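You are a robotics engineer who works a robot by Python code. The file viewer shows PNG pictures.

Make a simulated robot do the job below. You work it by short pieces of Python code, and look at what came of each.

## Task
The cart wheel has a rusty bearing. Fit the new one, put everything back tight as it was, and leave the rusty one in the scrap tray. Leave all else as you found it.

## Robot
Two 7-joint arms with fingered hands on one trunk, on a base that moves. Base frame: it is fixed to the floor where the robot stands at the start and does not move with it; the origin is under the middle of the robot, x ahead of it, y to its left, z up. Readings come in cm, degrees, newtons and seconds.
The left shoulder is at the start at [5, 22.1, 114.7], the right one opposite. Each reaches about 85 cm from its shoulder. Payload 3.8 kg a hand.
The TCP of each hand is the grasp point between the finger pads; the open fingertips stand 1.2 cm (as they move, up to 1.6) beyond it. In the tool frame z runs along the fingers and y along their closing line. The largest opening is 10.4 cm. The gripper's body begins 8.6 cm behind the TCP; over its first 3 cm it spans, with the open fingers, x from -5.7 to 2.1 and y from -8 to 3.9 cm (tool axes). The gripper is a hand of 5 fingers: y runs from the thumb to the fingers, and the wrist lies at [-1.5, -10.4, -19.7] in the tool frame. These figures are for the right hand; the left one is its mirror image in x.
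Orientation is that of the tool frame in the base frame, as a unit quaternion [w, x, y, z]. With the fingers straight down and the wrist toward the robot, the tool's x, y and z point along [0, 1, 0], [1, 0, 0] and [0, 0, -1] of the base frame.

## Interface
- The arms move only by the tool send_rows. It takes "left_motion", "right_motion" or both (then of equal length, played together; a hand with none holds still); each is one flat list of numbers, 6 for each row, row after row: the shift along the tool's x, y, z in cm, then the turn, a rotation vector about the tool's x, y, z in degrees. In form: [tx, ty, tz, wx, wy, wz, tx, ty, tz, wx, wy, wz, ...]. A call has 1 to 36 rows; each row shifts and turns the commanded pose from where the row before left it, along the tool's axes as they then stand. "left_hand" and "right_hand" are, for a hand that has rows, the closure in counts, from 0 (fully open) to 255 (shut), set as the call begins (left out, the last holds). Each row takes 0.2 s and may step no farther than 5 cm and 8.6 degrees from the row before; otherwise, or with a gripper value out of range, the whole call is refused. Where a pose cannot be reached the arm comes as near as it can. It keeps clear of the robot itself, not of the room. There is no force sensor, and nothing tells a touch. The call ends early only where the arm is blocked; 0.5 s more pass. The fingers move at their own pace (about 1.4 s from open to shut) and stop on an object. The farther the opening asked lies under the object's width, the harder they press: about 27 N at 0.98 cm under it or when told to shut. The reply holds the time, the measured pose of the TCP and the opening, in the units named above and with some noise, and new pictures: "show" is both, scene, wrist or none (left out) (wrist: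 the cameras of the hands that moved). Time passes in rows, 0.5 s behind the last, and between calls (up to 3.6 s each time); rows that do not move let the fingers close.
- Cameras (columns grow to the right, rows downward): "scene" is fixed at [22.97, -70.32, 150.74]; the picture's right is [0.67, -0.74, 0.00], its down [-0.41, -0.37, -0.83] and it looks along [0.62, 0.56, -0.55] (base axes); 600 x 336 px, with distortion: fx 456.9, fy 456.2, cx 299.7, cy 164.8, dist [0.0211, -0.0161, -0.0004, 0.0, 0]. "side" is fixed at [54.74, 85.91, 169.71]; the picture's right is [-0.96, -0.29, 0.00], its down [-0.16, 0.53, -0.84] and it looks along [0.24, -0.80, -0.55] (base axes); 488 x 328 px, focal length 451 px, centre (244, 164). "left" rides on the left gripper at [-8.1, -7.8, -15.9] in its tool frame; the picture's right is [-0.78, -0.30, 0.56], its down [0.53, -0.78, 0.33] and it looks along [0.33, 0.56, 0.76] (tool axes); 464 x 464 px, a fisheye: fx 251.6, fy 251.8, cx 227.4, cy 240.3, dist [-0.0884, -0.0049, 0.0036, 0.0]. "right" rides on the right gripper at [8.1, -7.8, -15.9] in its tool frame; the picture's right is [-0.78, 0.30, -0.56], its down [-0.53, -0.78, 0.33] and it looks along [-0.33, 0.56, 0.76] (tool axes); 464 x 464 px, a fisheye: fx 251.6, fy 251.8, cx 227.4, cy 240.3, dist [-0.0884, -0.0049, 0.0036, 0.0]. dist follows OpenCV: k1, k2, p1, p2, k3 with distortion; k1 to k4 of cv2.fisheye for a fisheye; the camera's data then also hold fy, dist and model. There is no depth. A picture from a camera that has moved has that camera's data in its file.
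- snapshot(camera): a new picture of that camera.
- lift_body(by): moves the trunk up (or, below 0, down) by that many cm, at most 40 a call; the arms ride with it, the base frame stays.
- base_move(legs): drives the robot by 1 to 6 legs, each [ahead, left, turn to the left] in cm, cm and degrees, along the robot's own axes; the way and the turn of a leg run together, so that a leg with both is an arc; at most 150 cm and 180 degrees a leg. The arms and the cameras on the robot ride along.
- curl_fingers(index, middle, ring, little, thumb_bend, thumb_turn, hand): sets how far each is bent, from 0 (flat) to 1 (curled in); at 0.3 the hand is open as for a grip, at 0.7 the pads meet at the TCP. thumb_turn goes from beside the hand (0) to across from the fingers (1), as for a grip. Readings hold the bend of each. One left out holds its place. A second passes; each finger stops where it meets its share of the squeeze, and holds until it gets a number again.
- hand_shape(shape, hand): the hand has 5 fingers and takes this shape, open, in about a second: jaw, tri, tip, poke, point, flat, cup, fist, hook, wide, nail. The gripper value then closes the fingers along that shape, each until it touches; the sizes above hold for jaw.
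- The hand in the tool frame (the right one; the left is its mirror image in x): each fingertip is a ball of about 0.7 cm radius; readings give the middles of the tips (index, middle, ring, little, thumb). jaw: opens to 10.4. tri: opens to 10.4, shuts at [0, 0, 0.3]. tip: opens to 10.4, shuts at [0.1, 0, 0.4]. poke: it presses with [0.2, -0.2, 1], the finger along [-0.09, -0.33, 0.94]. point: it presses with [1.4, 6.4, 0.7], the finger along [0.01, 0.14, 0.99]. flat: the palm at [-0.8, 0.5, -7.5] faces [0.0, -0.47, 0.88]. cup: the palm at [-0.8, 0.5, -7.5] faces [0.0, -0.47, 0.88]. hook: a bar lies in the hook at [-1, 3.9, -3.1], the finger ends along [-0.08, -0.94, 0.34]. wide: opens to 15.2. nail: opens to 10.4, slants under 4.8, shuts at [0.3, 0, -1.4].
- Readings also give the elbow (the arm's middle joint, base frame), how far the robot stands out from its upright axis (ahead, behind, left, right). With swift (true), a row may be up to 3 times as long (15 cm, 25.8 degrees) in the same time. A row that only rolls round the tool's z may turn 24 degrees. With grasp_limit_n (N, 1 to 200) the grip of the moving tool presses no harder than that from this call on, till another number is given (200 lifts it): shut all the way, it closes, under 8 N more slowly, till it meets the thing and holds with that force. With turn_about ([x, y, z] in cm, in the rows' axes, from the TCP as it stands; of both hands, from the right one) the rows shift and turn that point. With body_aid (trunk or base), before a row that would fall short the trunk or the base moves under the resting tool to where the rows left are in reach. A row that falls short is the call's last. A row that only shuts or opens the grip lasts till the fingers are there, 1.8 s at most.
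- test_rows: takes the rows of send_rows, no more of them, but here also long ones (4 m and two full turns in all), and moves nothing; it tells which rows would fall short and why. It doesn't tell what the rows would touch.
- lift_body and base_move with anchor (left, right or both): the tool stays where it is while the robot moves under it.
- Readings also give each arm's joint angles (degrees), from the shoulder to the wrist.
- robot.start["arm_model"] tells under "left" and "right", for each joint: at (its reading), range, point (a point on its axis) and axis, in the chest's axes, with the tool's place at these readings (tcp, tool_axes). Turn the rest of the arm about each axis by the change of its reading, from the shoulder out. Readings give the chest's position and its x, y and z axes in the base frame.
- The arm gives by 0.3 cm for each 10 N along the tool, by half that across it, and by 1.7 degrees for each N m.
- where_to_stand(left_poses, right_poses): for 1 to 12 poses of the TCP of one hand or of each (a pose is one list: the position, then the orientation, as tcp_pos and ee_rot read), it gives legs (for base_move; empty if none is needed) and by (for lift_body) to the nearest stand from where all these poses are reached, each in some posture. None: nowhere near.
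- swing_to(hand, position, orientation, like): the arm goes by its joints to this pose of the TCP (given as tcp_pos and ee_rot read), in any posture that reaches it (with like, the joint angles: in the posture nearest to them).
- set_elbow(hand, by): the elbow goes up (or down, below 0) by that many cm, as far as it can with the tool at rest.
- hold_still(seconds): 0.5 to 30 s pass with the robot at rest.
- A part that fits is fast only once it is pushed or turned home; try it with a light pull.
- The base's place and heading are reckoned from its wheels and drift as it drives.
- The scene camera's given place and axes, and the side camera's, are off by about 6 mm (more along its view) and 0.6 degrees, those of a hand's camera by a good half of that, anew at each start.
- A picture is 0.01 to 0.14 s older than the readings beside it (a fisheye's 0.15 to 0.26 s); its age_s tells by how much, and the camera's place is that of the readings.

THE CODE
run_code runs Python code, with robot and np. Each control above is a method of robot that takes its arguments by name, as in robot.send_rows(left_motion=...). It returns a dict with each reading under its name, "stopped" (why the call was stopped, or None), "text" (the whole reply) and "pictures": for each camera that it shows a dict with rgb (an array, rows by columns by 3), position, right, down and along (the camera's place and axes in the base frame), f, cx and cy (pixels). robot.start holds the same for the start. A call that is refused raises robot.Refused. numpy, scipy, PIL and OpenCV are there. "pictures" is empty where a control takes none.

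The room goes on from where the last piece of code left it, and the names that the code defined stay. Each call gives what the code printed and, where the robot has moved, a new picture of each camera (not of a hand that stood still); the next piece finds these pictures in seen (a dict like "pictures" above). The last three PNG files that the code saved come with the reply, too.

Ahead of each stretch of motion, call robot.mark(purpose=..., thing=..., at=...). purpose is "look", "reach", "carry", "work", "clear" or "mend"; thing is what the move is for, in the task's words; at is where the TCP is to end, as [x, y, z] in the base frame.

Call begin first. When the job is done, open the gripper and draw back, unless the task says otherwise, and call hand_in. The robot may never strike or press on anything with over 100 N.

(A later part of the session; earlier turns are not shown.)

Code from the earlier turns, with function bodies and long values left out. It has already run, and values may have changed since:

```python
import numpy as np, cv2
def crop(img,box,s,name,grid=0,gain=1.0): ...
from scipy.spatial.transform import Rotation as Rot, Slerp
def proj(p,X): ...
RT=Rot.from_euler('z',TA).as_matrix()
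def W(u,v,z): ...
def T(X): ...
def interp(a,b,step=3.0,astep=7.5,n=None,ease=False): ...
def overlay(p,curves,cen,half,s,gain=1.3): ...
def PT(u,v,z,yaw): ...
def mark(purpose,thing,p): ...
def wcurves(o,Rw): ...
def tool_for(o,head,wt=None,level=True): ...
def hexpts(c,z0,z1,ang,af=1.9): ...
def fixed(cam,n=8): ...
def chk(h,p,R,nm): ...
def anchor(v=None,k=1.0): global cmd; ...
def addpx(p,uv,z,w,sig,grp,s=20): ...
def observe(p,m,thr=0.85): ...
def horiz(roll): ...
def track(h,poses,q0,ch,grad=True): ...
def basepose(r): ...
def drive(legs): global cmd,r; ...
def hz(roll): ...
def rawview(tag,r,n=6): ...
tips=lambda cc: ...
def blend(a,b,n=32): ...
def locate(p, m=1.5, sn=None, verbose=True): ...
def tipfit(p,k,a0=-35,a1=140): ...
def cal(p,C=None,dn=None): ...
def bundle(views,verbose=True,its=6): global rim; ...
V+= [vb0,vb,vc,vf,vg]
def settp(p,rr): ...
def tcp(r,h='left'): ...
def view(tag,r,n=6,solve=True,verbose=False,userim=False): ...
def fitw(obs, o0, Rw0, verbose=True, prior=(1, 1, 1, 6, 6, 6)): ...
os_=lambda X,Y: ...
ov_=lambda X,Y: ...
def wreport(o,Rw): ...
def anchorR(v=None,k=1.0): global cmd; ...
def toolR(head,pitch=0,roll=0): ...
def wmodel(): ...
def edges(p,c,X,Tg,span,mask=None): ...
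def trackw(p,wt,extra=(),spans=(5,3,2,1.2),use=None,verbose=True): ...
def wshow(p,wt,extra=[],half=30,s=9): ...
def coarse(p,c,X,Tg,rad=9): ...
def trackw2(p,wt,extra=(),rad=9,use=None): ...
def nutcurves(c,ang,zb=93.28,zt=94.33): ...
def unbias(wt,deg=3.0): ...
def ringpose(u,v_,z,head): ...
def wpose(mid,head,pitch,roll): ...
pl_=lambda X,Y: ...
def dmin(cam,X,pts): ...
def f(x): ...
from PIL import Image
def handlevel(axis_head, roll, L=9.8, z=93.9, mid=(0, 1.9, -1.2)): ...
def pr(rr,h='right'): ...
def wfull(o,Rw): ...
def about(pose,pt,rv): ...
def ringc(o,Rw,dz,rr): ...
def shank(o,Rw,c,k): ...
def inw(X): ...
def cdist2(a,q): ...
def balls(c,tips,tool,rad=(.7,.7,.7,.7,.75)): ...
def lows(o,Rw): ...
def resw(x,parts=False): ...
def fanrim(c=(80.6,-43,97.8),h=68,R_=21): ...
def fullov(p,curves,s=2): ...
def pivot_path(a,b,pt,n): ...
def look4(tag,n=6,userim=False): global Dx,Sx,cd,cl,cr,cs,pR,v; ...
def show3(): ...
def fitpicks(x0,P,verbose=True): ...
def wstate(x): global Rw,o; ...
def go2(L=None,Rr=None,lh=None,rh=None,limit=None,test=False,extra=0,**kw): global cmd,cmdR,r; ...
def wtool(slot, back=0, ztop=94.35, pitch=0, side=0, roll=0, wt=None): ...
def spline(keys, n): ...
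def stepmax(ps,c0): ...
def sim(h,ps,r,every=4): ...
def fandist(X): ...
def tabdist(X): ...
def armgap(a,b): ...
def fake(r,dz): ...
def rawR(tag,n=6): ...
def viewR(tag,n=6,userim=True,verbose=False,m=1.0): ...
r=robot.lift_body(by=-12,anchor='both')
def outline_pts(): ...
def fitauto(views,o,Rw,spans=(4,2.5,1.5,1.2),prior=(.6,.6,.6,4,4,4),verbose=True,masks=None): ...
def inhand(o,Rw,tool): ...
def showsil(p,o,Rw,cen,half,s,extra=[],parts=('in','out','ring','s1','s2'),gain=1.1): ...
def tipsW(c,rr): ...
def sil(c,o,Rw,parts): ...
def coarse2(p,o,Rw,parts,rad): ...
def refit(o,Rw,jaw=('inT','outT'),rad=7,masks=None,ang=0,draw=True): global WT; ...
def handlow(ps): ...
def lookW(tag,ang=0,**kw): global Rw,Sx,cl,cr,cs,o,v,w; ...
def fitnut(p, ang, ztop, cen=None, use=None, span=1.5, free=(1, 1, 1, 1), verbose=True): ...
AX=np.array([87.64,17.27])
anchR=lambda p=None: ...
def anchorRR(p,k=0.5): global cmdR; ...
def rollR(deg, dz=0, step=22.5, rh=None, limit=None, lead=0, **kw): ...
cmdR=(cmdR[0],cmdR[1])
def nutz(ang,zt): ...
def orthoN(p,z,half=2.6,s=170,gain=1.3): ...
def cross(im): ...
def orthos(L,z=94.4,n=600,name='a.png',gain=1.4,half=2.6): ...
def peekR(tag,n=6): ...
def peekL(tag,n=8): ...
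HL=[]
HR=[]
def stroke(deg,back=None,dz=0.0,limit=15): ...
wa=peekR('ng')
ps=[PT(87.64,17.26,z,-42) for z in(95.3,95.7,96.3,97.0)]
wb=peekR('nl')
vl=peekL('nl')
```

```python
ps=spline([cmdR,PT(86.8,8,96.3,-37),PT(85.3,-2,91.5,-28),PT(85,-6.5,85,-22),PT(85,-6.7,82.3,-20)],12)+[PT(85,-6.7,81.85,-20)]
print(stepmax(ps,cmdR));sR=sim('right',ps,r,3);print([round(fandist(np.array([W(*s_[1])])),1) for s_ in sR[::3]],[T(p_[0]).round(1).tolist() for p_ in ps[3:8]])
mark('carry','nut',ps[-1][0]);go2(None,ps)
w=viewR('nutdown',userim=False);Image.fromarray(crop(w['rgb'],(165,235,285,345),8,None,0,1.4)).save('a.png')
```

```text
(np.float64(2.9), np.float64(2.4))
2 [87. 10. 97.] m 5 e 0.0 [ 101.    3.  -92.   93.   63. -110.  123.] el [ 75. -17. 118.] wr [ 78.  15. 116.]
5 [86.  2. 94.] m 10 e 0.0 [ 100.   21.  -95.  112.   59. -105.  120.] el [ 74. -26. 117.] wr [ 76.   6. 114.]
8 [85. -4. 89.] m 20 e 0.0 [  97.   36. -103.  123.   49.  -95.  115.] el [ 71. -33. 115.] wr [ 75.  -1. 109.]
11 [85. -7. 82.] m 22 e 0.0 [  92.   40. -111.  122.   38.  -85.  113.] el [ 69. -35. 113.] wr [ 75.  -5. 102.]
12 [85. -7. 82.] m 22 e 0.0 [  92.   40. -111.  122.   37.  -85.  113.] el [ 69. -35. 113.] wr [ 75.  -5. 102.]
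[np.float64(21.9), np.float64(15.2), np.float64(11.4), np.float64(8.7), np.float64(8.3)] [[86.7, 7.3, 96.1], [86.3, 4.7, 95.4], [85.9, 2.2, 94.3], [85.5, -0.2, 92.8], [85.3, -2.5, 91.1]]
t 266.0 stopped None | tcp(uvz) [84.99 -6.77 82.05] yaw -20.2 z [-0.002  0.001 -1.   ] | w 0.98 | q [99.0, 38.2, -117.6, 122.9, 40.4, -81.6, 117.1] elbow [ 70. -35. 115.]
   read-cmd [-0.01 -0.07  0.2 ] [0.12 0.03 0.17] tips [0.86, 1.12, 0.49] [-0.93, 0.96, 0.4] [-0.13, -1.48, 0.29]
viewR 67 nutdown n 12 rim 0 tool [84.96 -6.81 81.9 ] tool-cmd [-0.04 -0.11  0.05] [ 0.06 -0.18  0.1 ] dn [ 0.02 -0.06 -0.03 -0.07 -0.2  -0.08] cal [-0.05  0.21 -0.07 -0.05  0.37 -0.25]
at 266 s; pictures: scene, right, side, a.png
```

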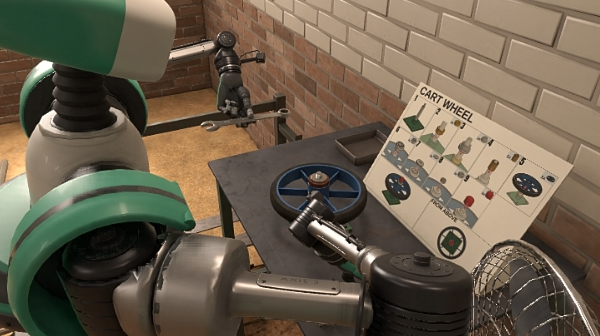

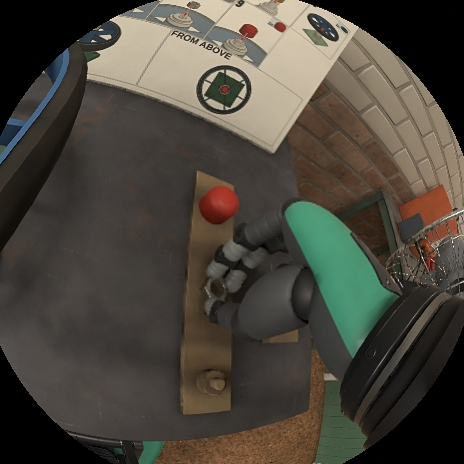

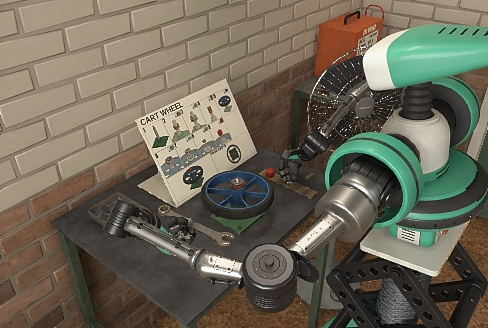

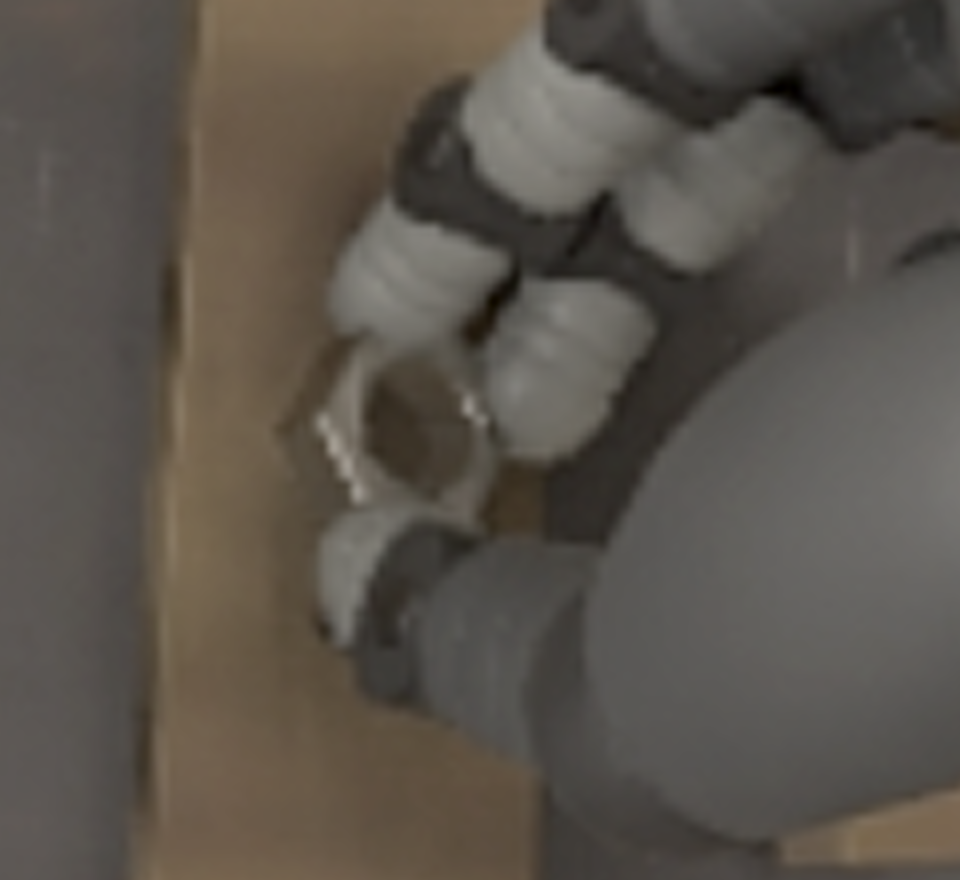

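```python
import inspect
p=peekR('nutdown');print(T(cal(p)['tool'][0]).round(2))
Image.fromarray(crop(p['rgb'],(0,0,464,464),2,None,gain=1.3)).save('a.png')
S=fixed('scene');Sd=fixed('side')
crop(S['rgb'],(0,0,600,336),2,'b.png');crop(Sd['rgb'],(0,0,488,328),2,'c.png')
pr(r)
```

```text
[84.96 -6.81 81.9 ]
266.0 tri 0.98 [0.65, 0.68, 1.0, 1.0, 0.65, 1.0] [[0.86, 1.12, 0.49], [-0.93, 0.96, 0.4], [-2.53, -0.38, -6.59], [-3.69, -0.48, -7.12], [-0.13, -1.48, 0.29]]
at 266 s; pictures: a.png, b.png, c.png
```

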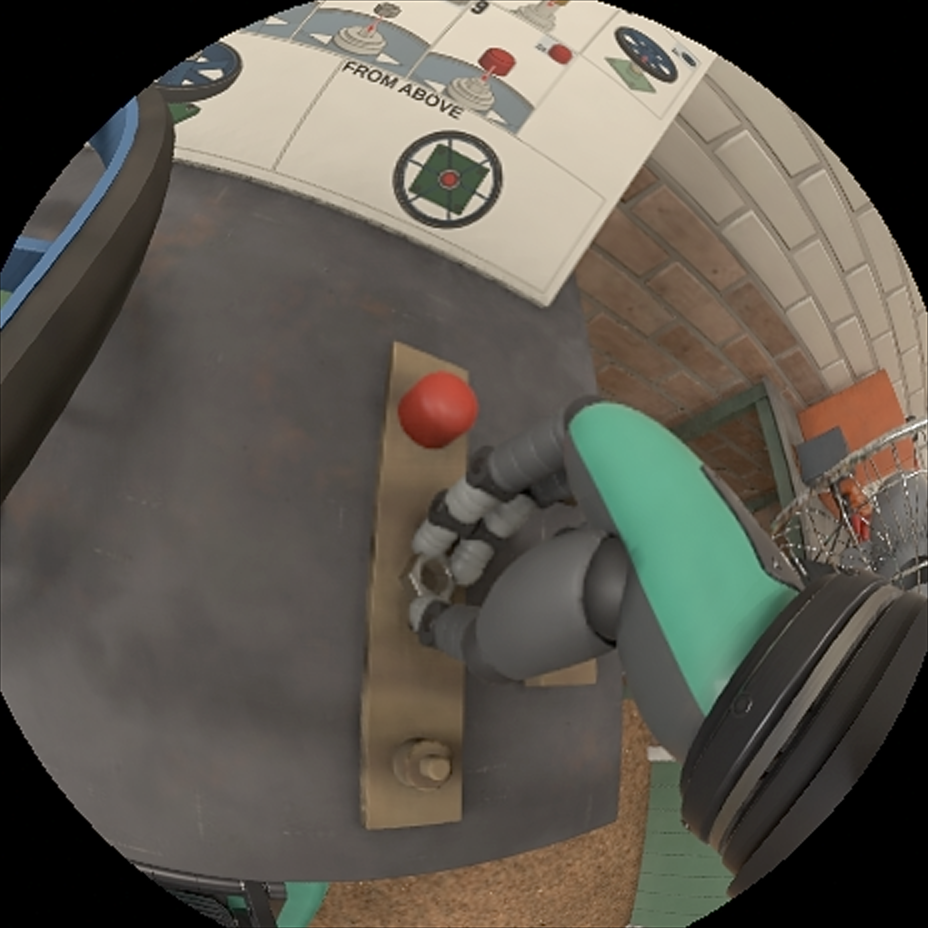

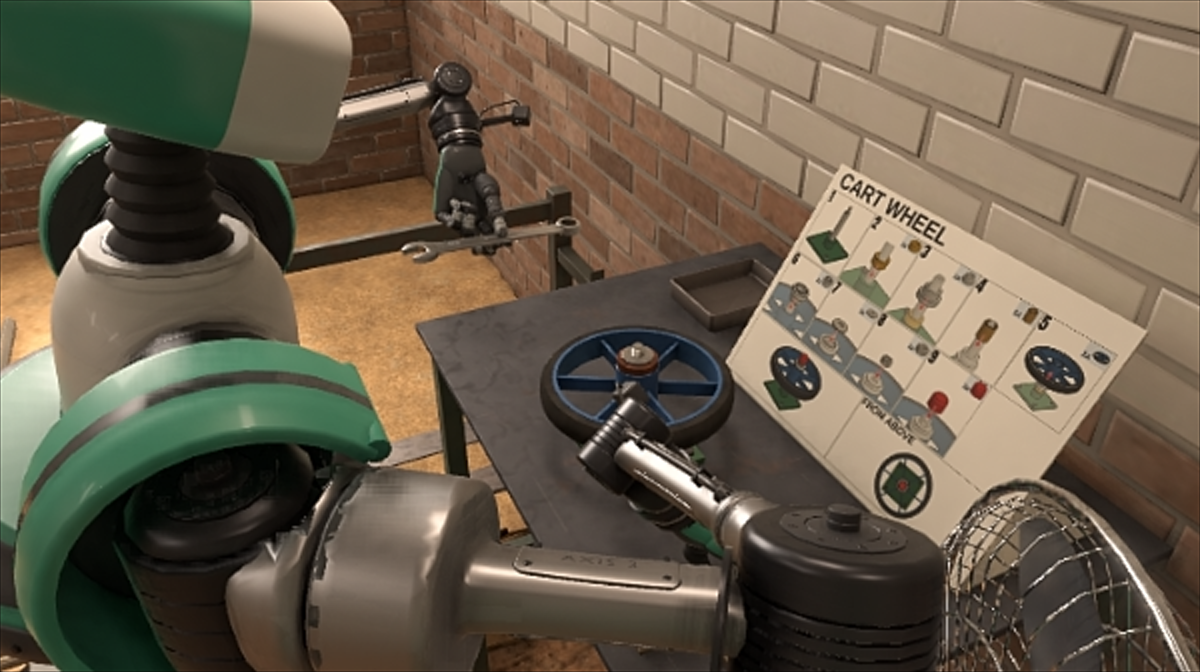

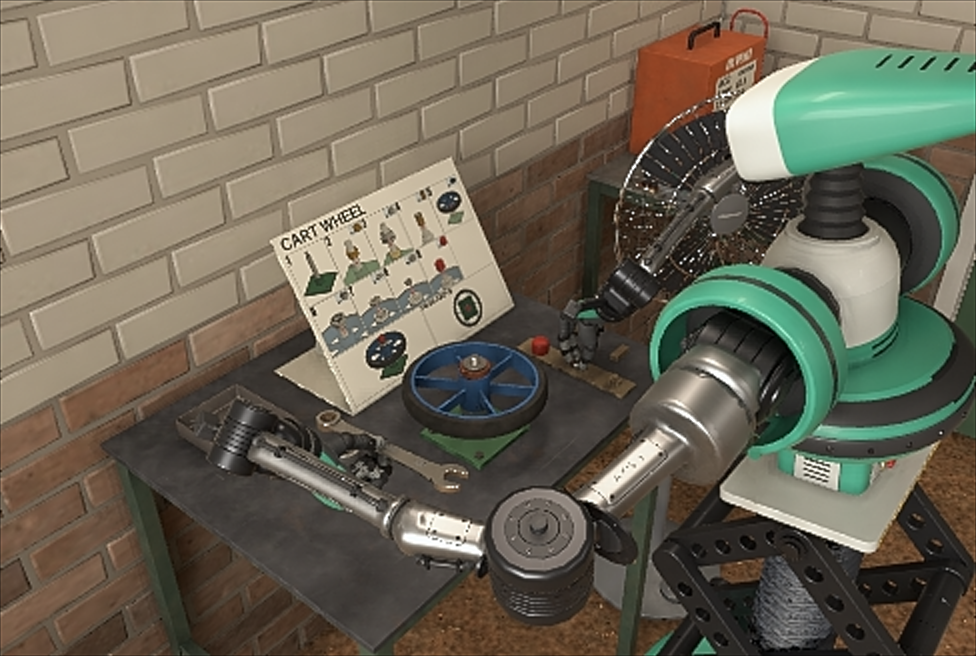

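```python
P=PT(85,-6.7,81.62,-20);mark('carry','nut',P[0])
go2(None,[P])
P1=PT(85,-6.7,84.5,-20);mark('clear','nut',P1[0])
go2(None,[P,P,P]+interp(P,P1,n=3),rh=165)
p=peekR('nutdown2');print(T(cal(p)['tool'][0]).round(2))
crop(p['rgb'],(150,200,310,400),5,'a.png',grid=20,gain=1.3)
pr(r)
```

```text
t 266.4 stopped None | tcp(uvz) [84.9  -6.77 81.85] yaw -20.2 z [-0. -0. -1.] | w 0.98 | q [98.9, 38.1, -117.6, 122.8, 40.2, -81.7, 117.2] elbow [ 70. -35. 115.]
   read-cmd [-0.1  -0.07  0.23] [ 0.01 -0.01  0.16] tips [0.86, 1.12, 0.49] [-0.93, 0.96, 0.4] [-0.13, -1.48, 0.29]
t 269.2 stopped None | tcp(uvz) [84.99 -6.8  84.69] yaw -20.1 z [-0.002  0.001 -1.   ] | w 3.65 | q [101.3, 39.8, -114.9, 125.1, 43.8, -83.5, 114.9] elbow [ 70. -35. 116.]
   read-cmd [-0.01 -0.1   0.19] [0.12 0.03 0.06] tips [0.9, 2.49, 0.36] [-0.82, 2.59, 0.39] [-0.06, -2.72, 0.31]
[84.98 -6.76 84.42]
269.2 tri 3.65 [0.56, 0.56, 0.95, 0.96, 0.56, 1.0] [[0.9, 2.49, 0.36], [-0.82, 2.59, 0.39], [-2.6, -0.7, -5.5], [-3.63, -0.82, -6.2], [-0.06, -2.72, 0.31]]
at 269 s; pictures: scene, right, side, a.png
```

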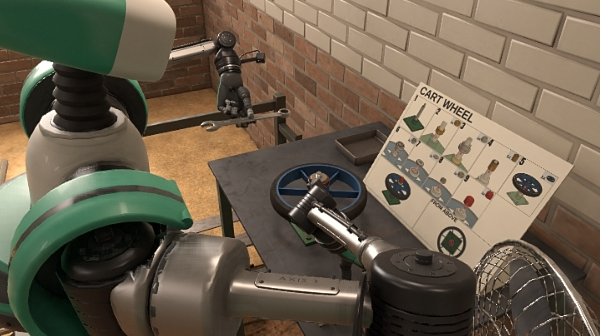

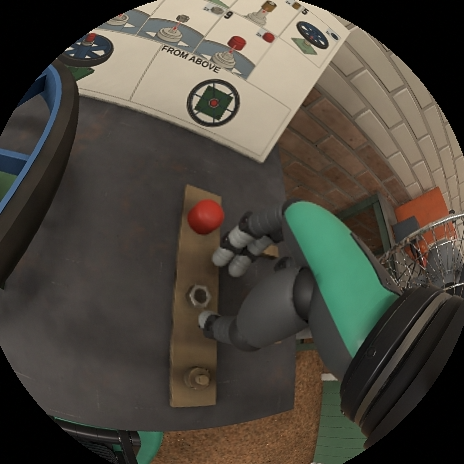

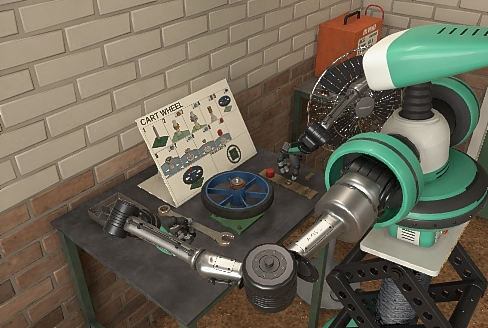

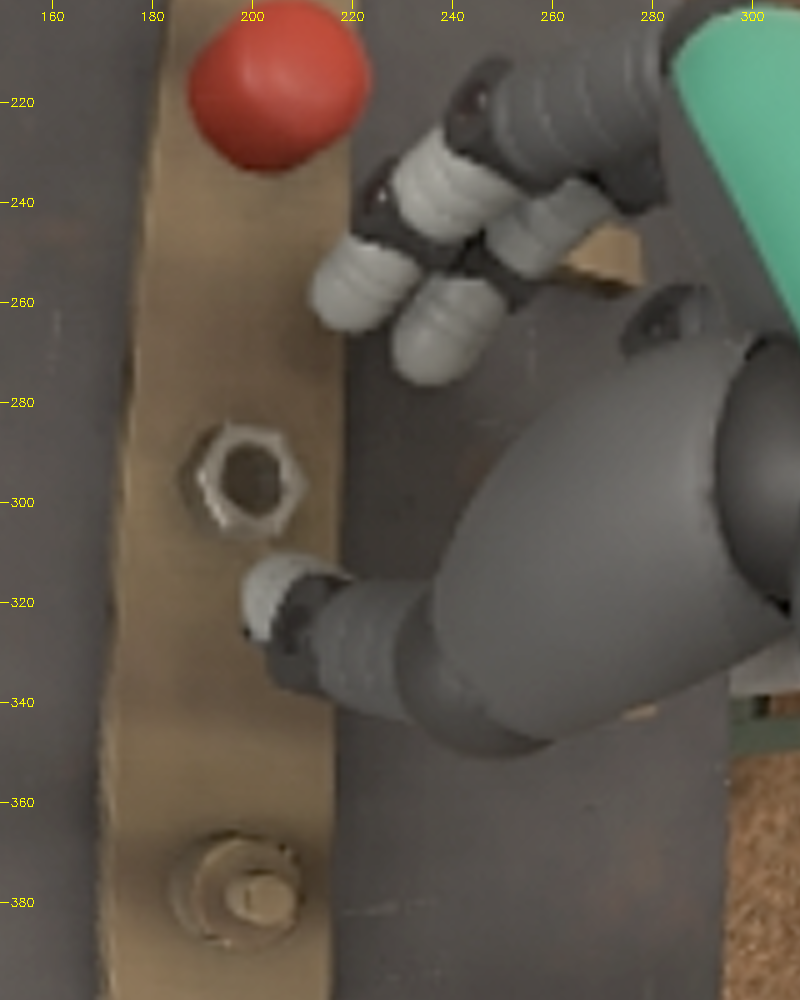

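```python
pn=p
pl=peekL('washer',12);c=cal(pl)
print(T(c['position']).round(1))
uv=proj(c,[W(*AX,93.4)])[0];print(uv)
x,y=int(uv[0]),int(uv[1])
crop(pl['rgb'],(x-40,y-30,x+40,y+30),12,'a.png',grid=10,gain=1.3)
Sd=fixed('side',16);cs=cal(Sd);uv=proj(cs,[W(*AX,93.4)])[0];x,y=int(uv[0]),int(uv[1])
crop(Sd['rgb'],(x-20,y-15,x+20,y+15),20,'b.png',grid=10,gain=1.3)
S=fixed('scene',16);cs=cal(S);uv=proj(cs,[W(*AX,93.4)])[0];x,y=int(uv[0]),int(uv[1])
crop(S['rgb'],(x-20,y-15,x+20,y+15),20,'c.png',grid=10,gain=1.3)
print([ (i,q.get('tag')) for i,q in enumerate(V)][-25:])
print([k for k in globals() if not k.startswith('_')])
```

```text
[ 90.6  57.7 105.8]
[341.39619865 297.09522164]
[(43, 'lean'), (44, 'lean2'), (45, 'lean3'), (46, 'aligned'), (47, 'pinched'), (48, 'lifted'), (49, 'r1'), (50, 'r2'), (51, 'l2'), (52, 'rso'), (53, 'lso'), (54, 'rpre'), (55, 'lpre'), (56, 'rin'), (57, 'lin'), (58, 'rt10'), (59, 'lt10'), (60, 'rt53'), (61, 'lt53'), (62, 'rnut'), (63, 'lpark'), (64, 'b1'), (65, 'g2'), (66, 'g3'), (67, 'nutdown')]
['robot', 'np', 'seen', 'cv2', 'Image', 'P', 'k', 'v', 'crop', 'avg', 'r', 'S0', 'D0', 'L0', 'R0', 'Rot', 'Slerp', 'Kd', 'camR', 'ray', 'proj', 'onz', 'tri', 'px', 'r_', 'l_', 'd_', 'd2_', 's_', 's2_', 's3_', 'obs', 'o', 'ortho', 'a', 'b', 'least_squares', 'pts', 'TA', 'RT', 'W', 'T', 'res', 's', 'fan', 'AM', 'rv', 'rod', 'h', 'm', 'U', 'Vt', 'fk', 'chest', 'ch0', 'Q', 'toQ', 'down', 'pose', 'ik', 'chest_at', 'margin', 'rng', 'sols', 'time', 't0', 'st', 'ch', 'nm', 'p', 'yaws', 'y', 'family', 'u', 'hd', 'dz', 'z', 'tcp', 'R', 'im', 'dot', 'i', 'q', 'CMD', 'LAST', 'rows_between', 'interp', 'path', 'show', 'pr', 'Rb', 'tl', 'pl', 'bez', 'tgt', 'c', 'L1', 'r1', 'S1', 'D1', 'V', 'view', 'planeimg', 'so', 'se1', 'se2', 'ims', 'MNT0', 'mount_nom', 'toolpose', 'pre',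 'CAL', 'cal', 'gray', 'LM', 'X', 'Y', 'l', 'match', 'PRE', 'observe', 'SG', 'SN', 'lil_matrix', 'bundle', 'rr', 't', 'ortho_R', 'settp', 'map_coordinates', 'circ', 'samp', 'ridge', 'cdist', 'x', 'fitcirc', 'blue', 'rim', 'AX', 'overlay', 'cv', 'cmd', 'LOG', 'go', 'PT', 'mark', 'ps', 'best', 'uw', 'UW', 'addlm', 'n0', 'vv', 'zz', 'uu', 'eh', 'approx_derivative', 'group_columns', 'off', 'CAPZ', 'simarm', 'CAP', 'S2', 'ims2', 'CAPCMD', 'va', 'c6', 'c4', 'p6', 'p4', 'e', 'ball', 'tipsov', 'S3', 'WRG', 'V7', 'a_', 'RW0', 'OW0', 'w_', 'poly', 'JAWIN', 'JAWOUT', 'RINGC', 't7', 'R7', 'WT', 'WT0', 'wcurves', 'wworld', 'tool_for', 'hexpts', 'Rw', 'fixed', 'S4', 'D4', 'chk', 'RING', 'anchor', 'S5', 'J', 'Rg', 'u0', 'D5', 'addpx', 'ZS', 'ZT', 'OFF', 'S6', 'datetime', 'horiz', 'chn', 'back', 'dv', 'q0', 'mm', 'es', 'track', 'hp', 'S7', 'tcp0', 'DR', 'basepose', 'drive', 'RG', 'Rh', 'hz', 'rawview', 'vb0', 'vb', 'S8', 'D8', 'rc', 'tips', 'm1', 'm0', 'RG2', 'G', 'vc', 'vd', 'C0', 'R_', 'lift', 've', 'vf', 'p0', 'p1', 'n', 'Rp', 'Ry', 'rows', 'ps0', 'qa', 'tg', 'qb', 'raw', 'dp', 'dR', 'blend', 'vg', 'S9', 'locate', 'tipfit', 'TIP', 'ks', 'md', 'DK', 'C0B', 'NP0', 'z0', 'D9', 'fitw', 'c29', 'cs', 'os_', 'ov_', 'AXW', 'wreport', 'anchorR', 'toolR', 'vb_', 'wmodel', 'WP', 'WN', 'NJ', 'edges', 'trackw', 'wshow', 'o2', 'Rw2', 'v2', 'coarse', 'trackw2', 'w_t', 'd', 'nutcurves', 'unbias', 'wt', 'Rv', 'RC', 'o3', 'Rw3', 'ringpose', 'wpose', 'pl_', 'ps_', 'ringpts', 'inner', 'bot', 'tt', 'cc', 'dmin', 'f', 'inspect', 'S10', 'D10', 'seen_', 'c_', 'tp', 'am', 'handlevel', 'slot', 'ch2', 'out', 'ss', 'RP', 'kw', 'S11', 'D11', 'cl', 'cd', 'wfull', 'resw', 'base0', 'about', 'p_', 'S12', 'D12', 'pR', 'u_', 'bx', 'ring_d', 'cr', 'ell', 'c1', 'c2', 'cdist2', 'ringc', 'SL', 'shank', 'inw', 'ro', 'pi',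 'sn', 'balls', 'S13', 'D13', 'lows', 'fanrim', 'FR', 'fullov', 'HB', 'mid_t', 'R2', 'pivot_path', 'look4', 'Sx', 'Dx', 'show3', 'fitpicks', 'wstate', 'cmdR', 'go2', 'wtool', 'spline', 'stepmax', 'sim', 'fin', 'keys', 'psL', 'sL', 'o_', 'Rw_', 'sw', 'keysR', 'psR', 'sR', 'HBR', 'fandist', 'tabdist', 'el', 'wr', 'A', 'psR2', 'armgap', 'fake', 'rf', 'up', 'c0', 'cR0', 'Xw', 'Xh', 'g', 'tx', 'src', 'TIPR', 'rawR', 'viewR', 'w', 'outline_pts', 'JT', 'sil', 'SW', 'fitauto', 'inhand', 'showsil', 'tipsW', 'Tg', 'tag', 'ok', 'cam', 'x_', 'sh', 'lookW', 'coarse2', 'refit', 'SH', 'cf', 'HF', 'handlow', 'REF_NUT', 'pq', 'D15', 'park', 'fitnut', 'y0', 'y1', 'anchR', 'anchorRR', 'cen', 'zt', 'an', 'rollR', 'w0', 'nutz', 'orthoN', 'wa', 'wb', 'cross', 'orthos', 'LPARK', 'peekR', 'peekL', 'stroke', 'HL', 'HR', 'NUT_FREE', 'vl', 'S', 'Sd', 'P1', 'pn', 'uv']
at 269 s; pictures: a.png, b.png, c.png
```

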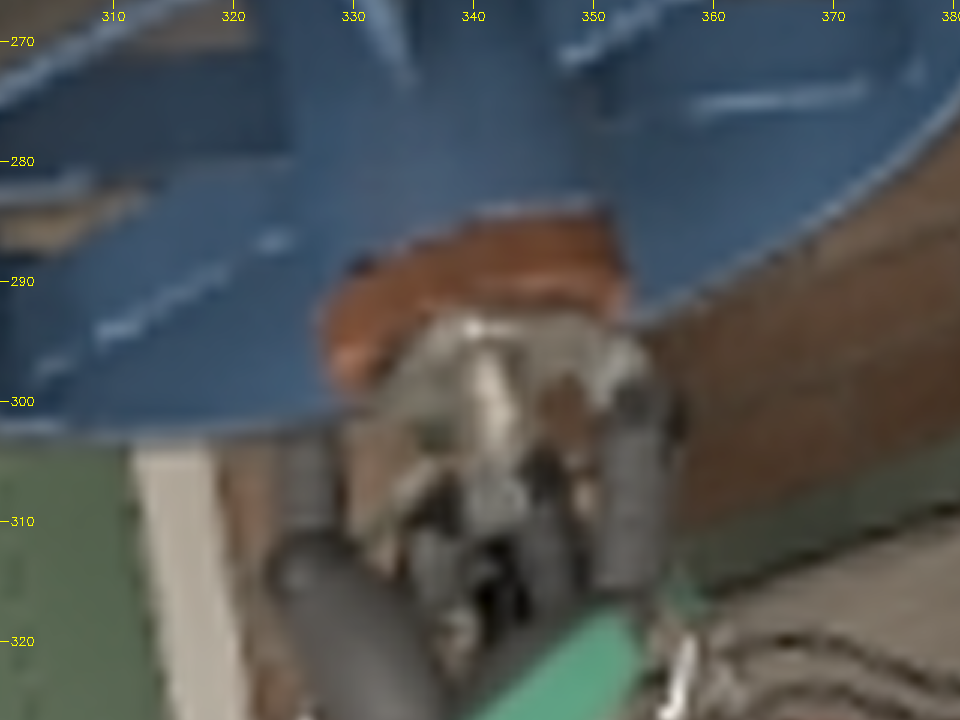

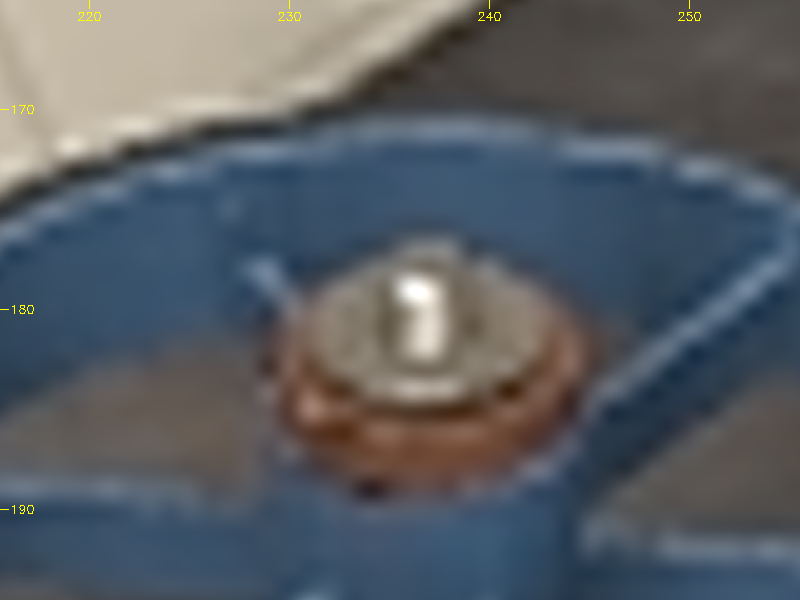

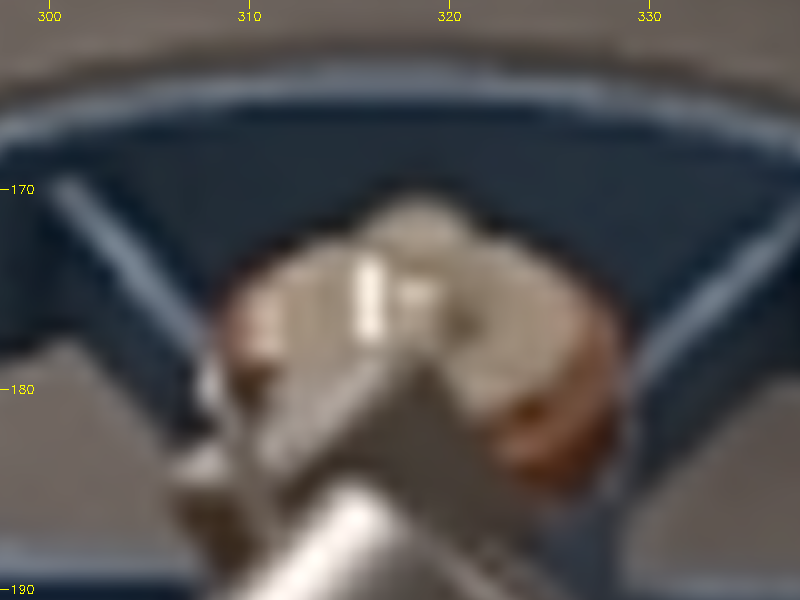

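```python
keys=[cmdR,PT(85.3,-5.5,91,-20),PT(86.3,3,96.8,-20),PT(87.55,14.5,97.3,-20),PT(AX[0],AX[1],96.0,-20)]
ps=spline(keys,13);print(stepmax(ps,cmdR));s_=sim('right',ps,r,3)
print('fan',min(fandist(np.vstack([np.linspace(a[i],a[i+1],8) for i in range(3)])@RT.T) for a in s_))
go2(None,ps,test=True)
mark('reach','washer',ps[-1][0]);go2(None,ps,rh=125)
w=viewR('wash0',8)
c=cal(w);uv=proj(c,[W(*AX,93.4)])[0];x,y=int(uv[0]),int(uv[1])
crop(w['rgb'],(x-50,y-50,x+50,y+50),9,'a.png',grid=10,gain=1.3)
orthos([w],93.42,n=800,name='b.png',half=3.2);pr(r)
```

```text
(np.float64(2.8), np.float64(0.0))
2 [85. -5. 91.] m 18 e 0.0 [ 107.   39. -108.  126.   54.  -88.  111.] el [ 70. -35. 119.] wr [ 75.  -3. 111.]
5 [86.  1. 96.] m 22 e 0.0 [ 110.   28. -102.  119.   62.  -93.  112.] el [ 72. -30. 121.] wr [ 76.   3. 116.]
8 [87.  8. 98.] m 19 e 0.0 [110.  12. -98. 105.  66. -96. 112.] el [ 74. -22. 122.] wr [ 77.  11. 118.]
11 [88. 16. 97.] m 20 e 0.0 [108.  -2. -98.  89.  66. -95. 111.] el [ 74. -15. 121.] wr [ 77.  18. 116.]
12 [88. 17. 96.] m 18 e 0.0 [107.  -5. -99.  86.  66. -94. 111.] el [ 74. -13. 120.] wr [ 77.  19. 116.]
fan 9.860189542779812
13 rows: every row is in reach
right fingertips at the last pose, as now bent (base frame): [[89.8, -19.0, 95.8], [88.6, -20.3, 95.8], [85.1, -19.3, 101.6], [84.3, -20.1, 102.3], [85.3, -16.2, 95.8]]
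t 273.0 stopped None | tcp(uvz) [87.63 17.3  96.05] yaw -20.1 z [-0.002  0.001 -1.   ] | w 5.26 | q [104.5, -4.5, -96.8, 86.5, 63.1, -96.2, 110.2] elbow [ 75. -13. 119.]
   read-cmd [-0.01  0.03  0.05] [0.12 0.03 0.06] tips [0.94, 3.3, 0.38] [-0.79, 3.3, 0.35] [-0.02, -3.47, 0.32]
viewR 68 wash0 n 25 rim 43 tool [87.55 17.32 95.89] tool-cmd [-0.09  0.05 -0.11] [ 0.09 -0.06  0.06] dn [-0.04  0.1  -0.14 -0.09 -0.04 -0.03] cal [-0.05  0.2  -0.06 -0.04  0.38 -0.24]
273.0 tri 5.26 [0.5, 0.49, 0.95, 0.96, 0.49, 1.0] [[0.94, 3.3, 0.38], [-0.79, 3.3, 0.35], [-2.6, -0.7, -5.5], [-3.63, -0.82, -6.2], [-0.02, -3.47, 0.32]]
at 273 s; pictures: scene, right, side, a.png, b.png
```

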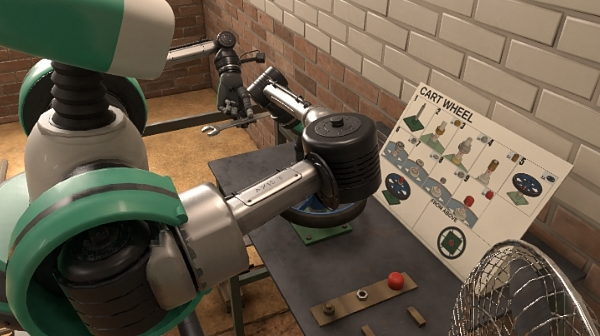

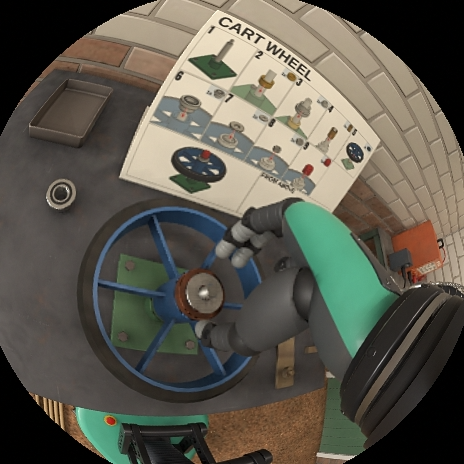

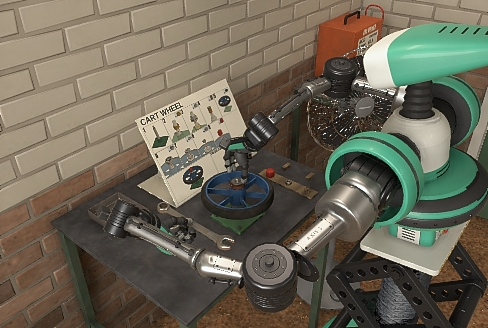

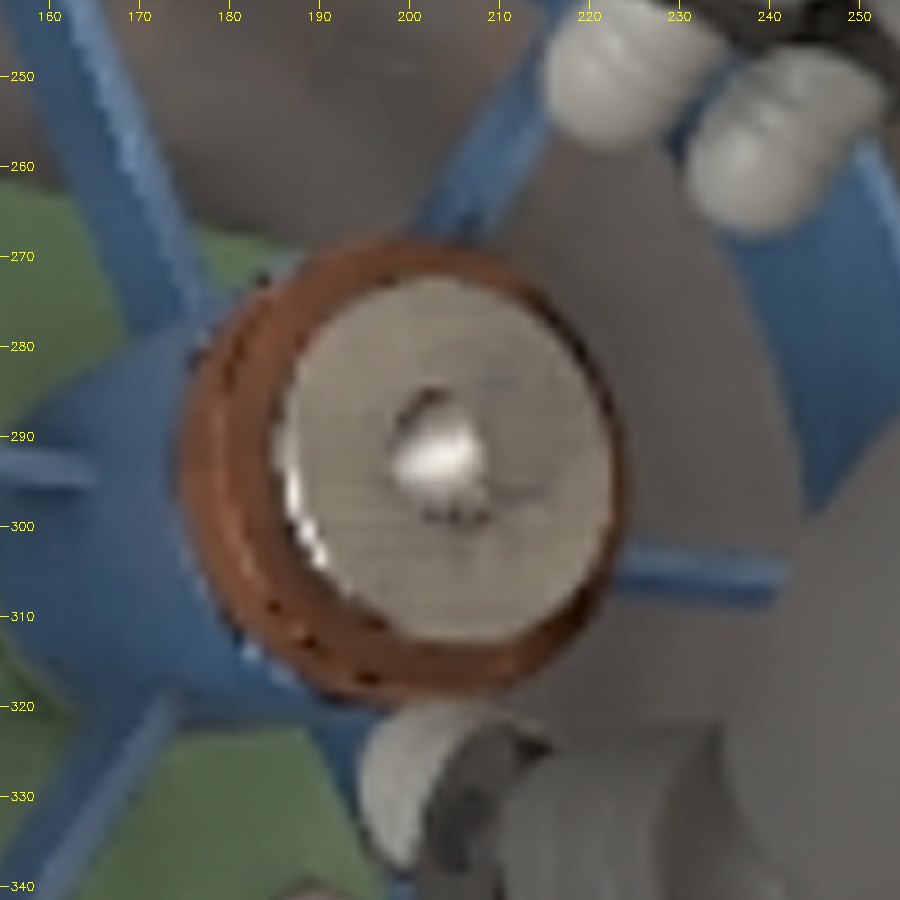

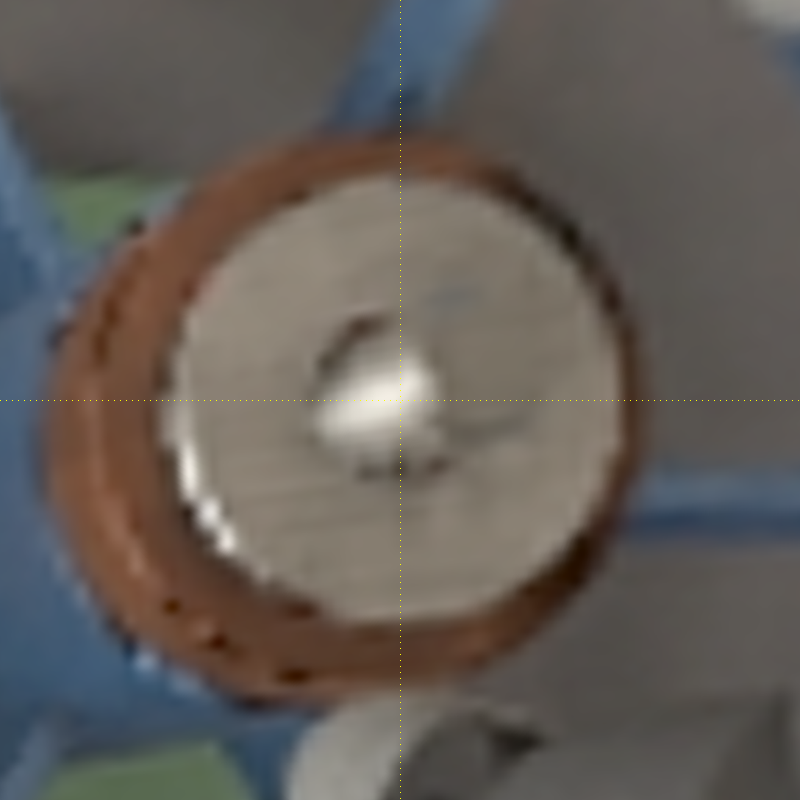

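```python
G=PT(AX[0]+0.06,AX[1]-0.04,94.0,-20)
mark('reach','washer',G[0]);go2(None,interp(cmdR,G,n=3))
go2(None,[G],rh=255,limit=8)
pr(r);w=peekR('wash1');print(T(cal(w)['tool'][0]).round(2))
pl=peekL('wash1');c=cal(pl);uv=proj(c,[W(*AX,93.4)])[0];x,y=int(uv[0]),int(uv[1])
Image.fromarray(crop(pl['rgb'],(x-40,y-30,x+40,y+30),12,None,gain=1.3)[::-1,::-1]).save('a.png')
orthos([w],93.42,n=800,name='b.png',half=3.6)
```

```text
t 274.1 stopped None | tcp(uvz) [87.69 17.09 94.1 ] yaw -20.1 z [-0.002  0.001 -1.   ] | w 5.26 | q [100.6, -4.2, -95.9, 86.5, 59.0, -97.2, 109.9] elbow [ 74. -14. 117.]
   read-cmd [-0.01 -0.14  0.1 ] [0.12 0.03 0.06] tips [0.94, 3.3, 0.38] [-0.79, 3.3, 0.35] [-0.02, -3.47, 0.32]
t 275.6 stopped None | tcp(uvz) [87.76 17.24 94.28] yaw -20.2 z [-0.002  0.001 -1.   ] | w 2.47 | q [100.7, -4.2, -95.9, 86.5, 59.1, -97.2, 109.9] elbow [ 74. -14. 117.]
   read-cmd [0.06 0.01 0.28] [0.12 0.03 0.16] tips [0.92, 1.91, 0.42] [-0.75, 1.75, 0.4] [-0.04, -2.11, 0.28]
275.6 tri 2.47 [0.6, 0.62, 0.95, 0.96, 0.59, 1.0] [[0.92, 1.91, 0.42], [-0.75, 1.75, 0.4], [-2.6, -0.7, -5.5], [-3.63, -0.82, -6.2], [-0.04, -2.11, 0.28]]
[87.67 17.17 94.16]
at 276 s; pictures: scene, right, side, a.png, b.png
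```

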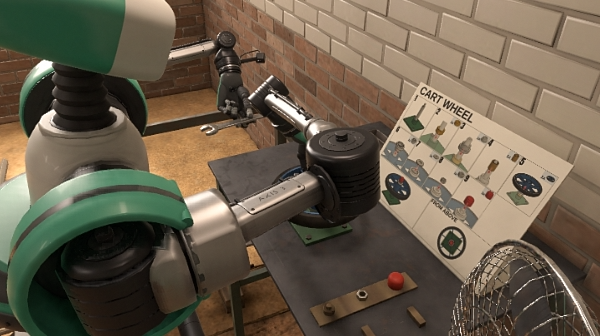

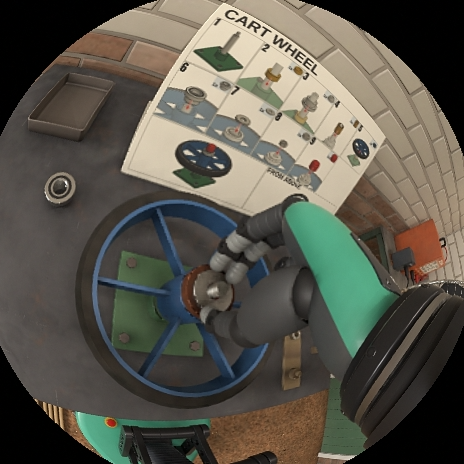

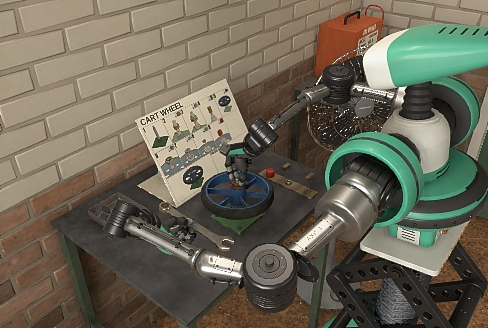

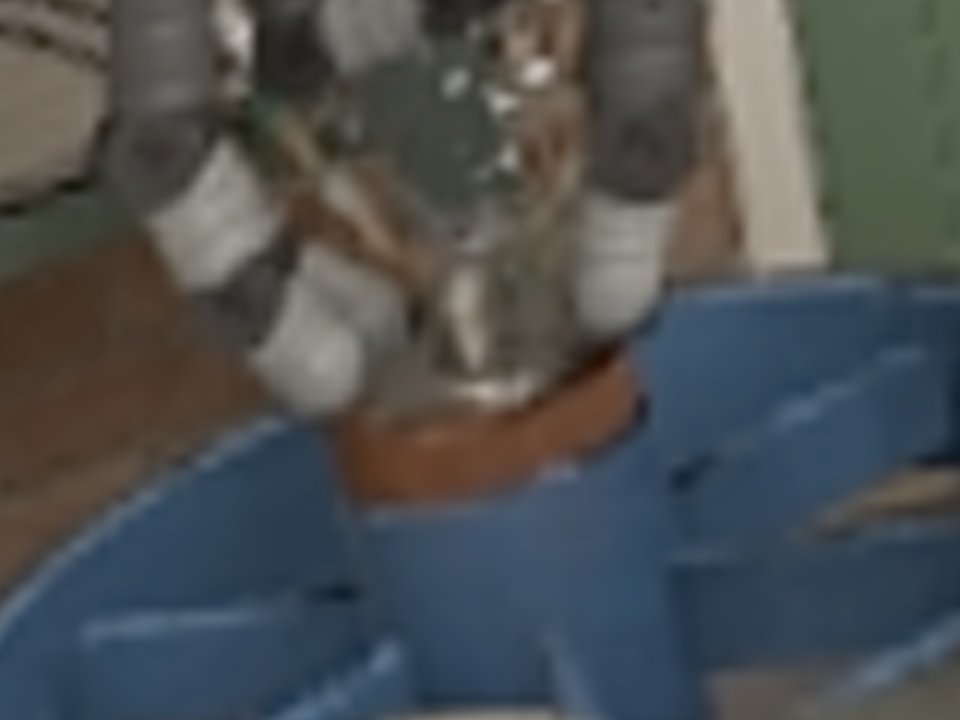

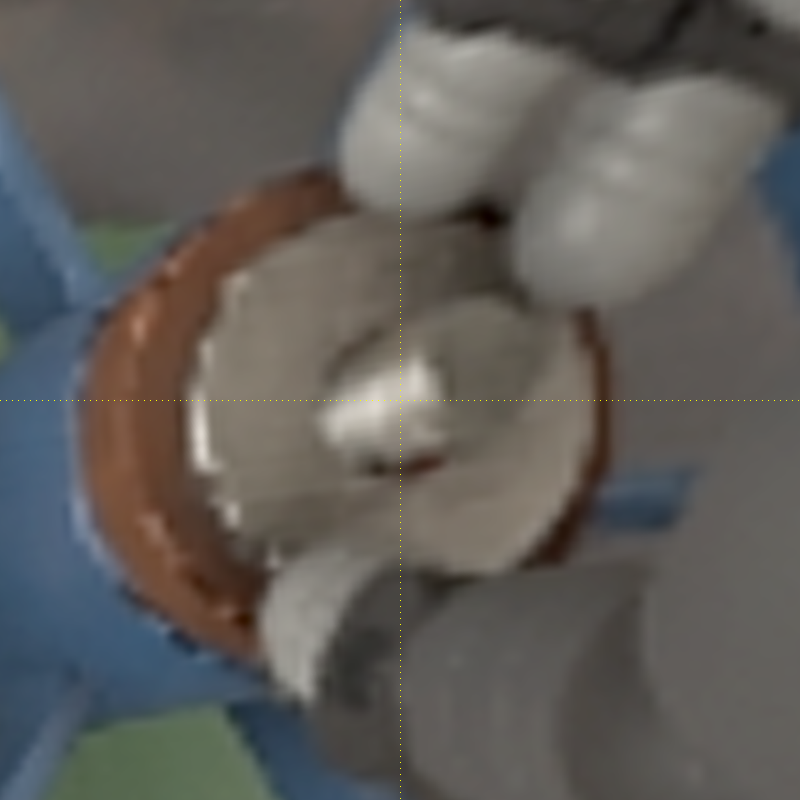

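```python
mark('mend','washer',W(*AX,93.2))
r=robot.hand_shape(shape='nail',hand='right');pr(r)
G=PT(AX[0]+0.06,AX[1]-0.04,93.6,-20)
go2(None,[G],rh=152,limit=200)
pr(r);w=peekR('wash2',10);print(T(cal(w)['tool'][0]).round(2))
def lcrop(name='a.png',z=93.4,n=12,tag='x'):
    global pl
    pl=peekL(tag,n);c=cal(pl);uv=proj(c,[W(*AX,z)])[0];x,y=int(uv[0]),int(uv[1])
    Image.fromarray(crop(pl['rgb'],(x-40,y-30,x+40,y+30),12,None,gain=1.3)[::-1,::-1]).save(name)
lcrop()
orthos([w],93.42,n=800,name='b.png',half=4.6)
```

```text
276.5 nail 9.56 [0.32, 0.91, 0.95, 0.96, 0.35, 0.98] [[0.47, 5.57, 0.34], [-0.98, -0.42, -4.35], [-2.55, -0.73, -5.7], [-3.63, -0.82, -6.2], [0.07, -5.6, 0.15]]
t 277.3 stopped None | tcp(uvz) [87.65 17.27 93.8 ] yaw -20.2 z [-0. -0. -1.] | w 5.78 | q [99.6, -4.1, -95.4, 86.7, 57.9, -97.7, 109.8] elbow [ 74. -14. 116.]
   read-cmd [-0.05  0.04  0.2 ] [ 0.01 -0.02  0.16] tips [0.17, 3.17, -0.91] [-0.91, -0.47, -4.71] [0.06, -3.76, -0.31]
277.3 nail 5.78 [0.56, 0.93, 0.95, 0.96, 0.38, 1.0] [[0.17, 3.17, -0.91], [-0.91, -0.47, -4.71], [-2.58, -0.76, -5.49], [-3.63, -0.82, -6.2], [0.06, -3.76, -0.31]]
[87.63 17.17 93.7 ]
at 278 s; pictures: scene, right, side, a.png, b.png
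```

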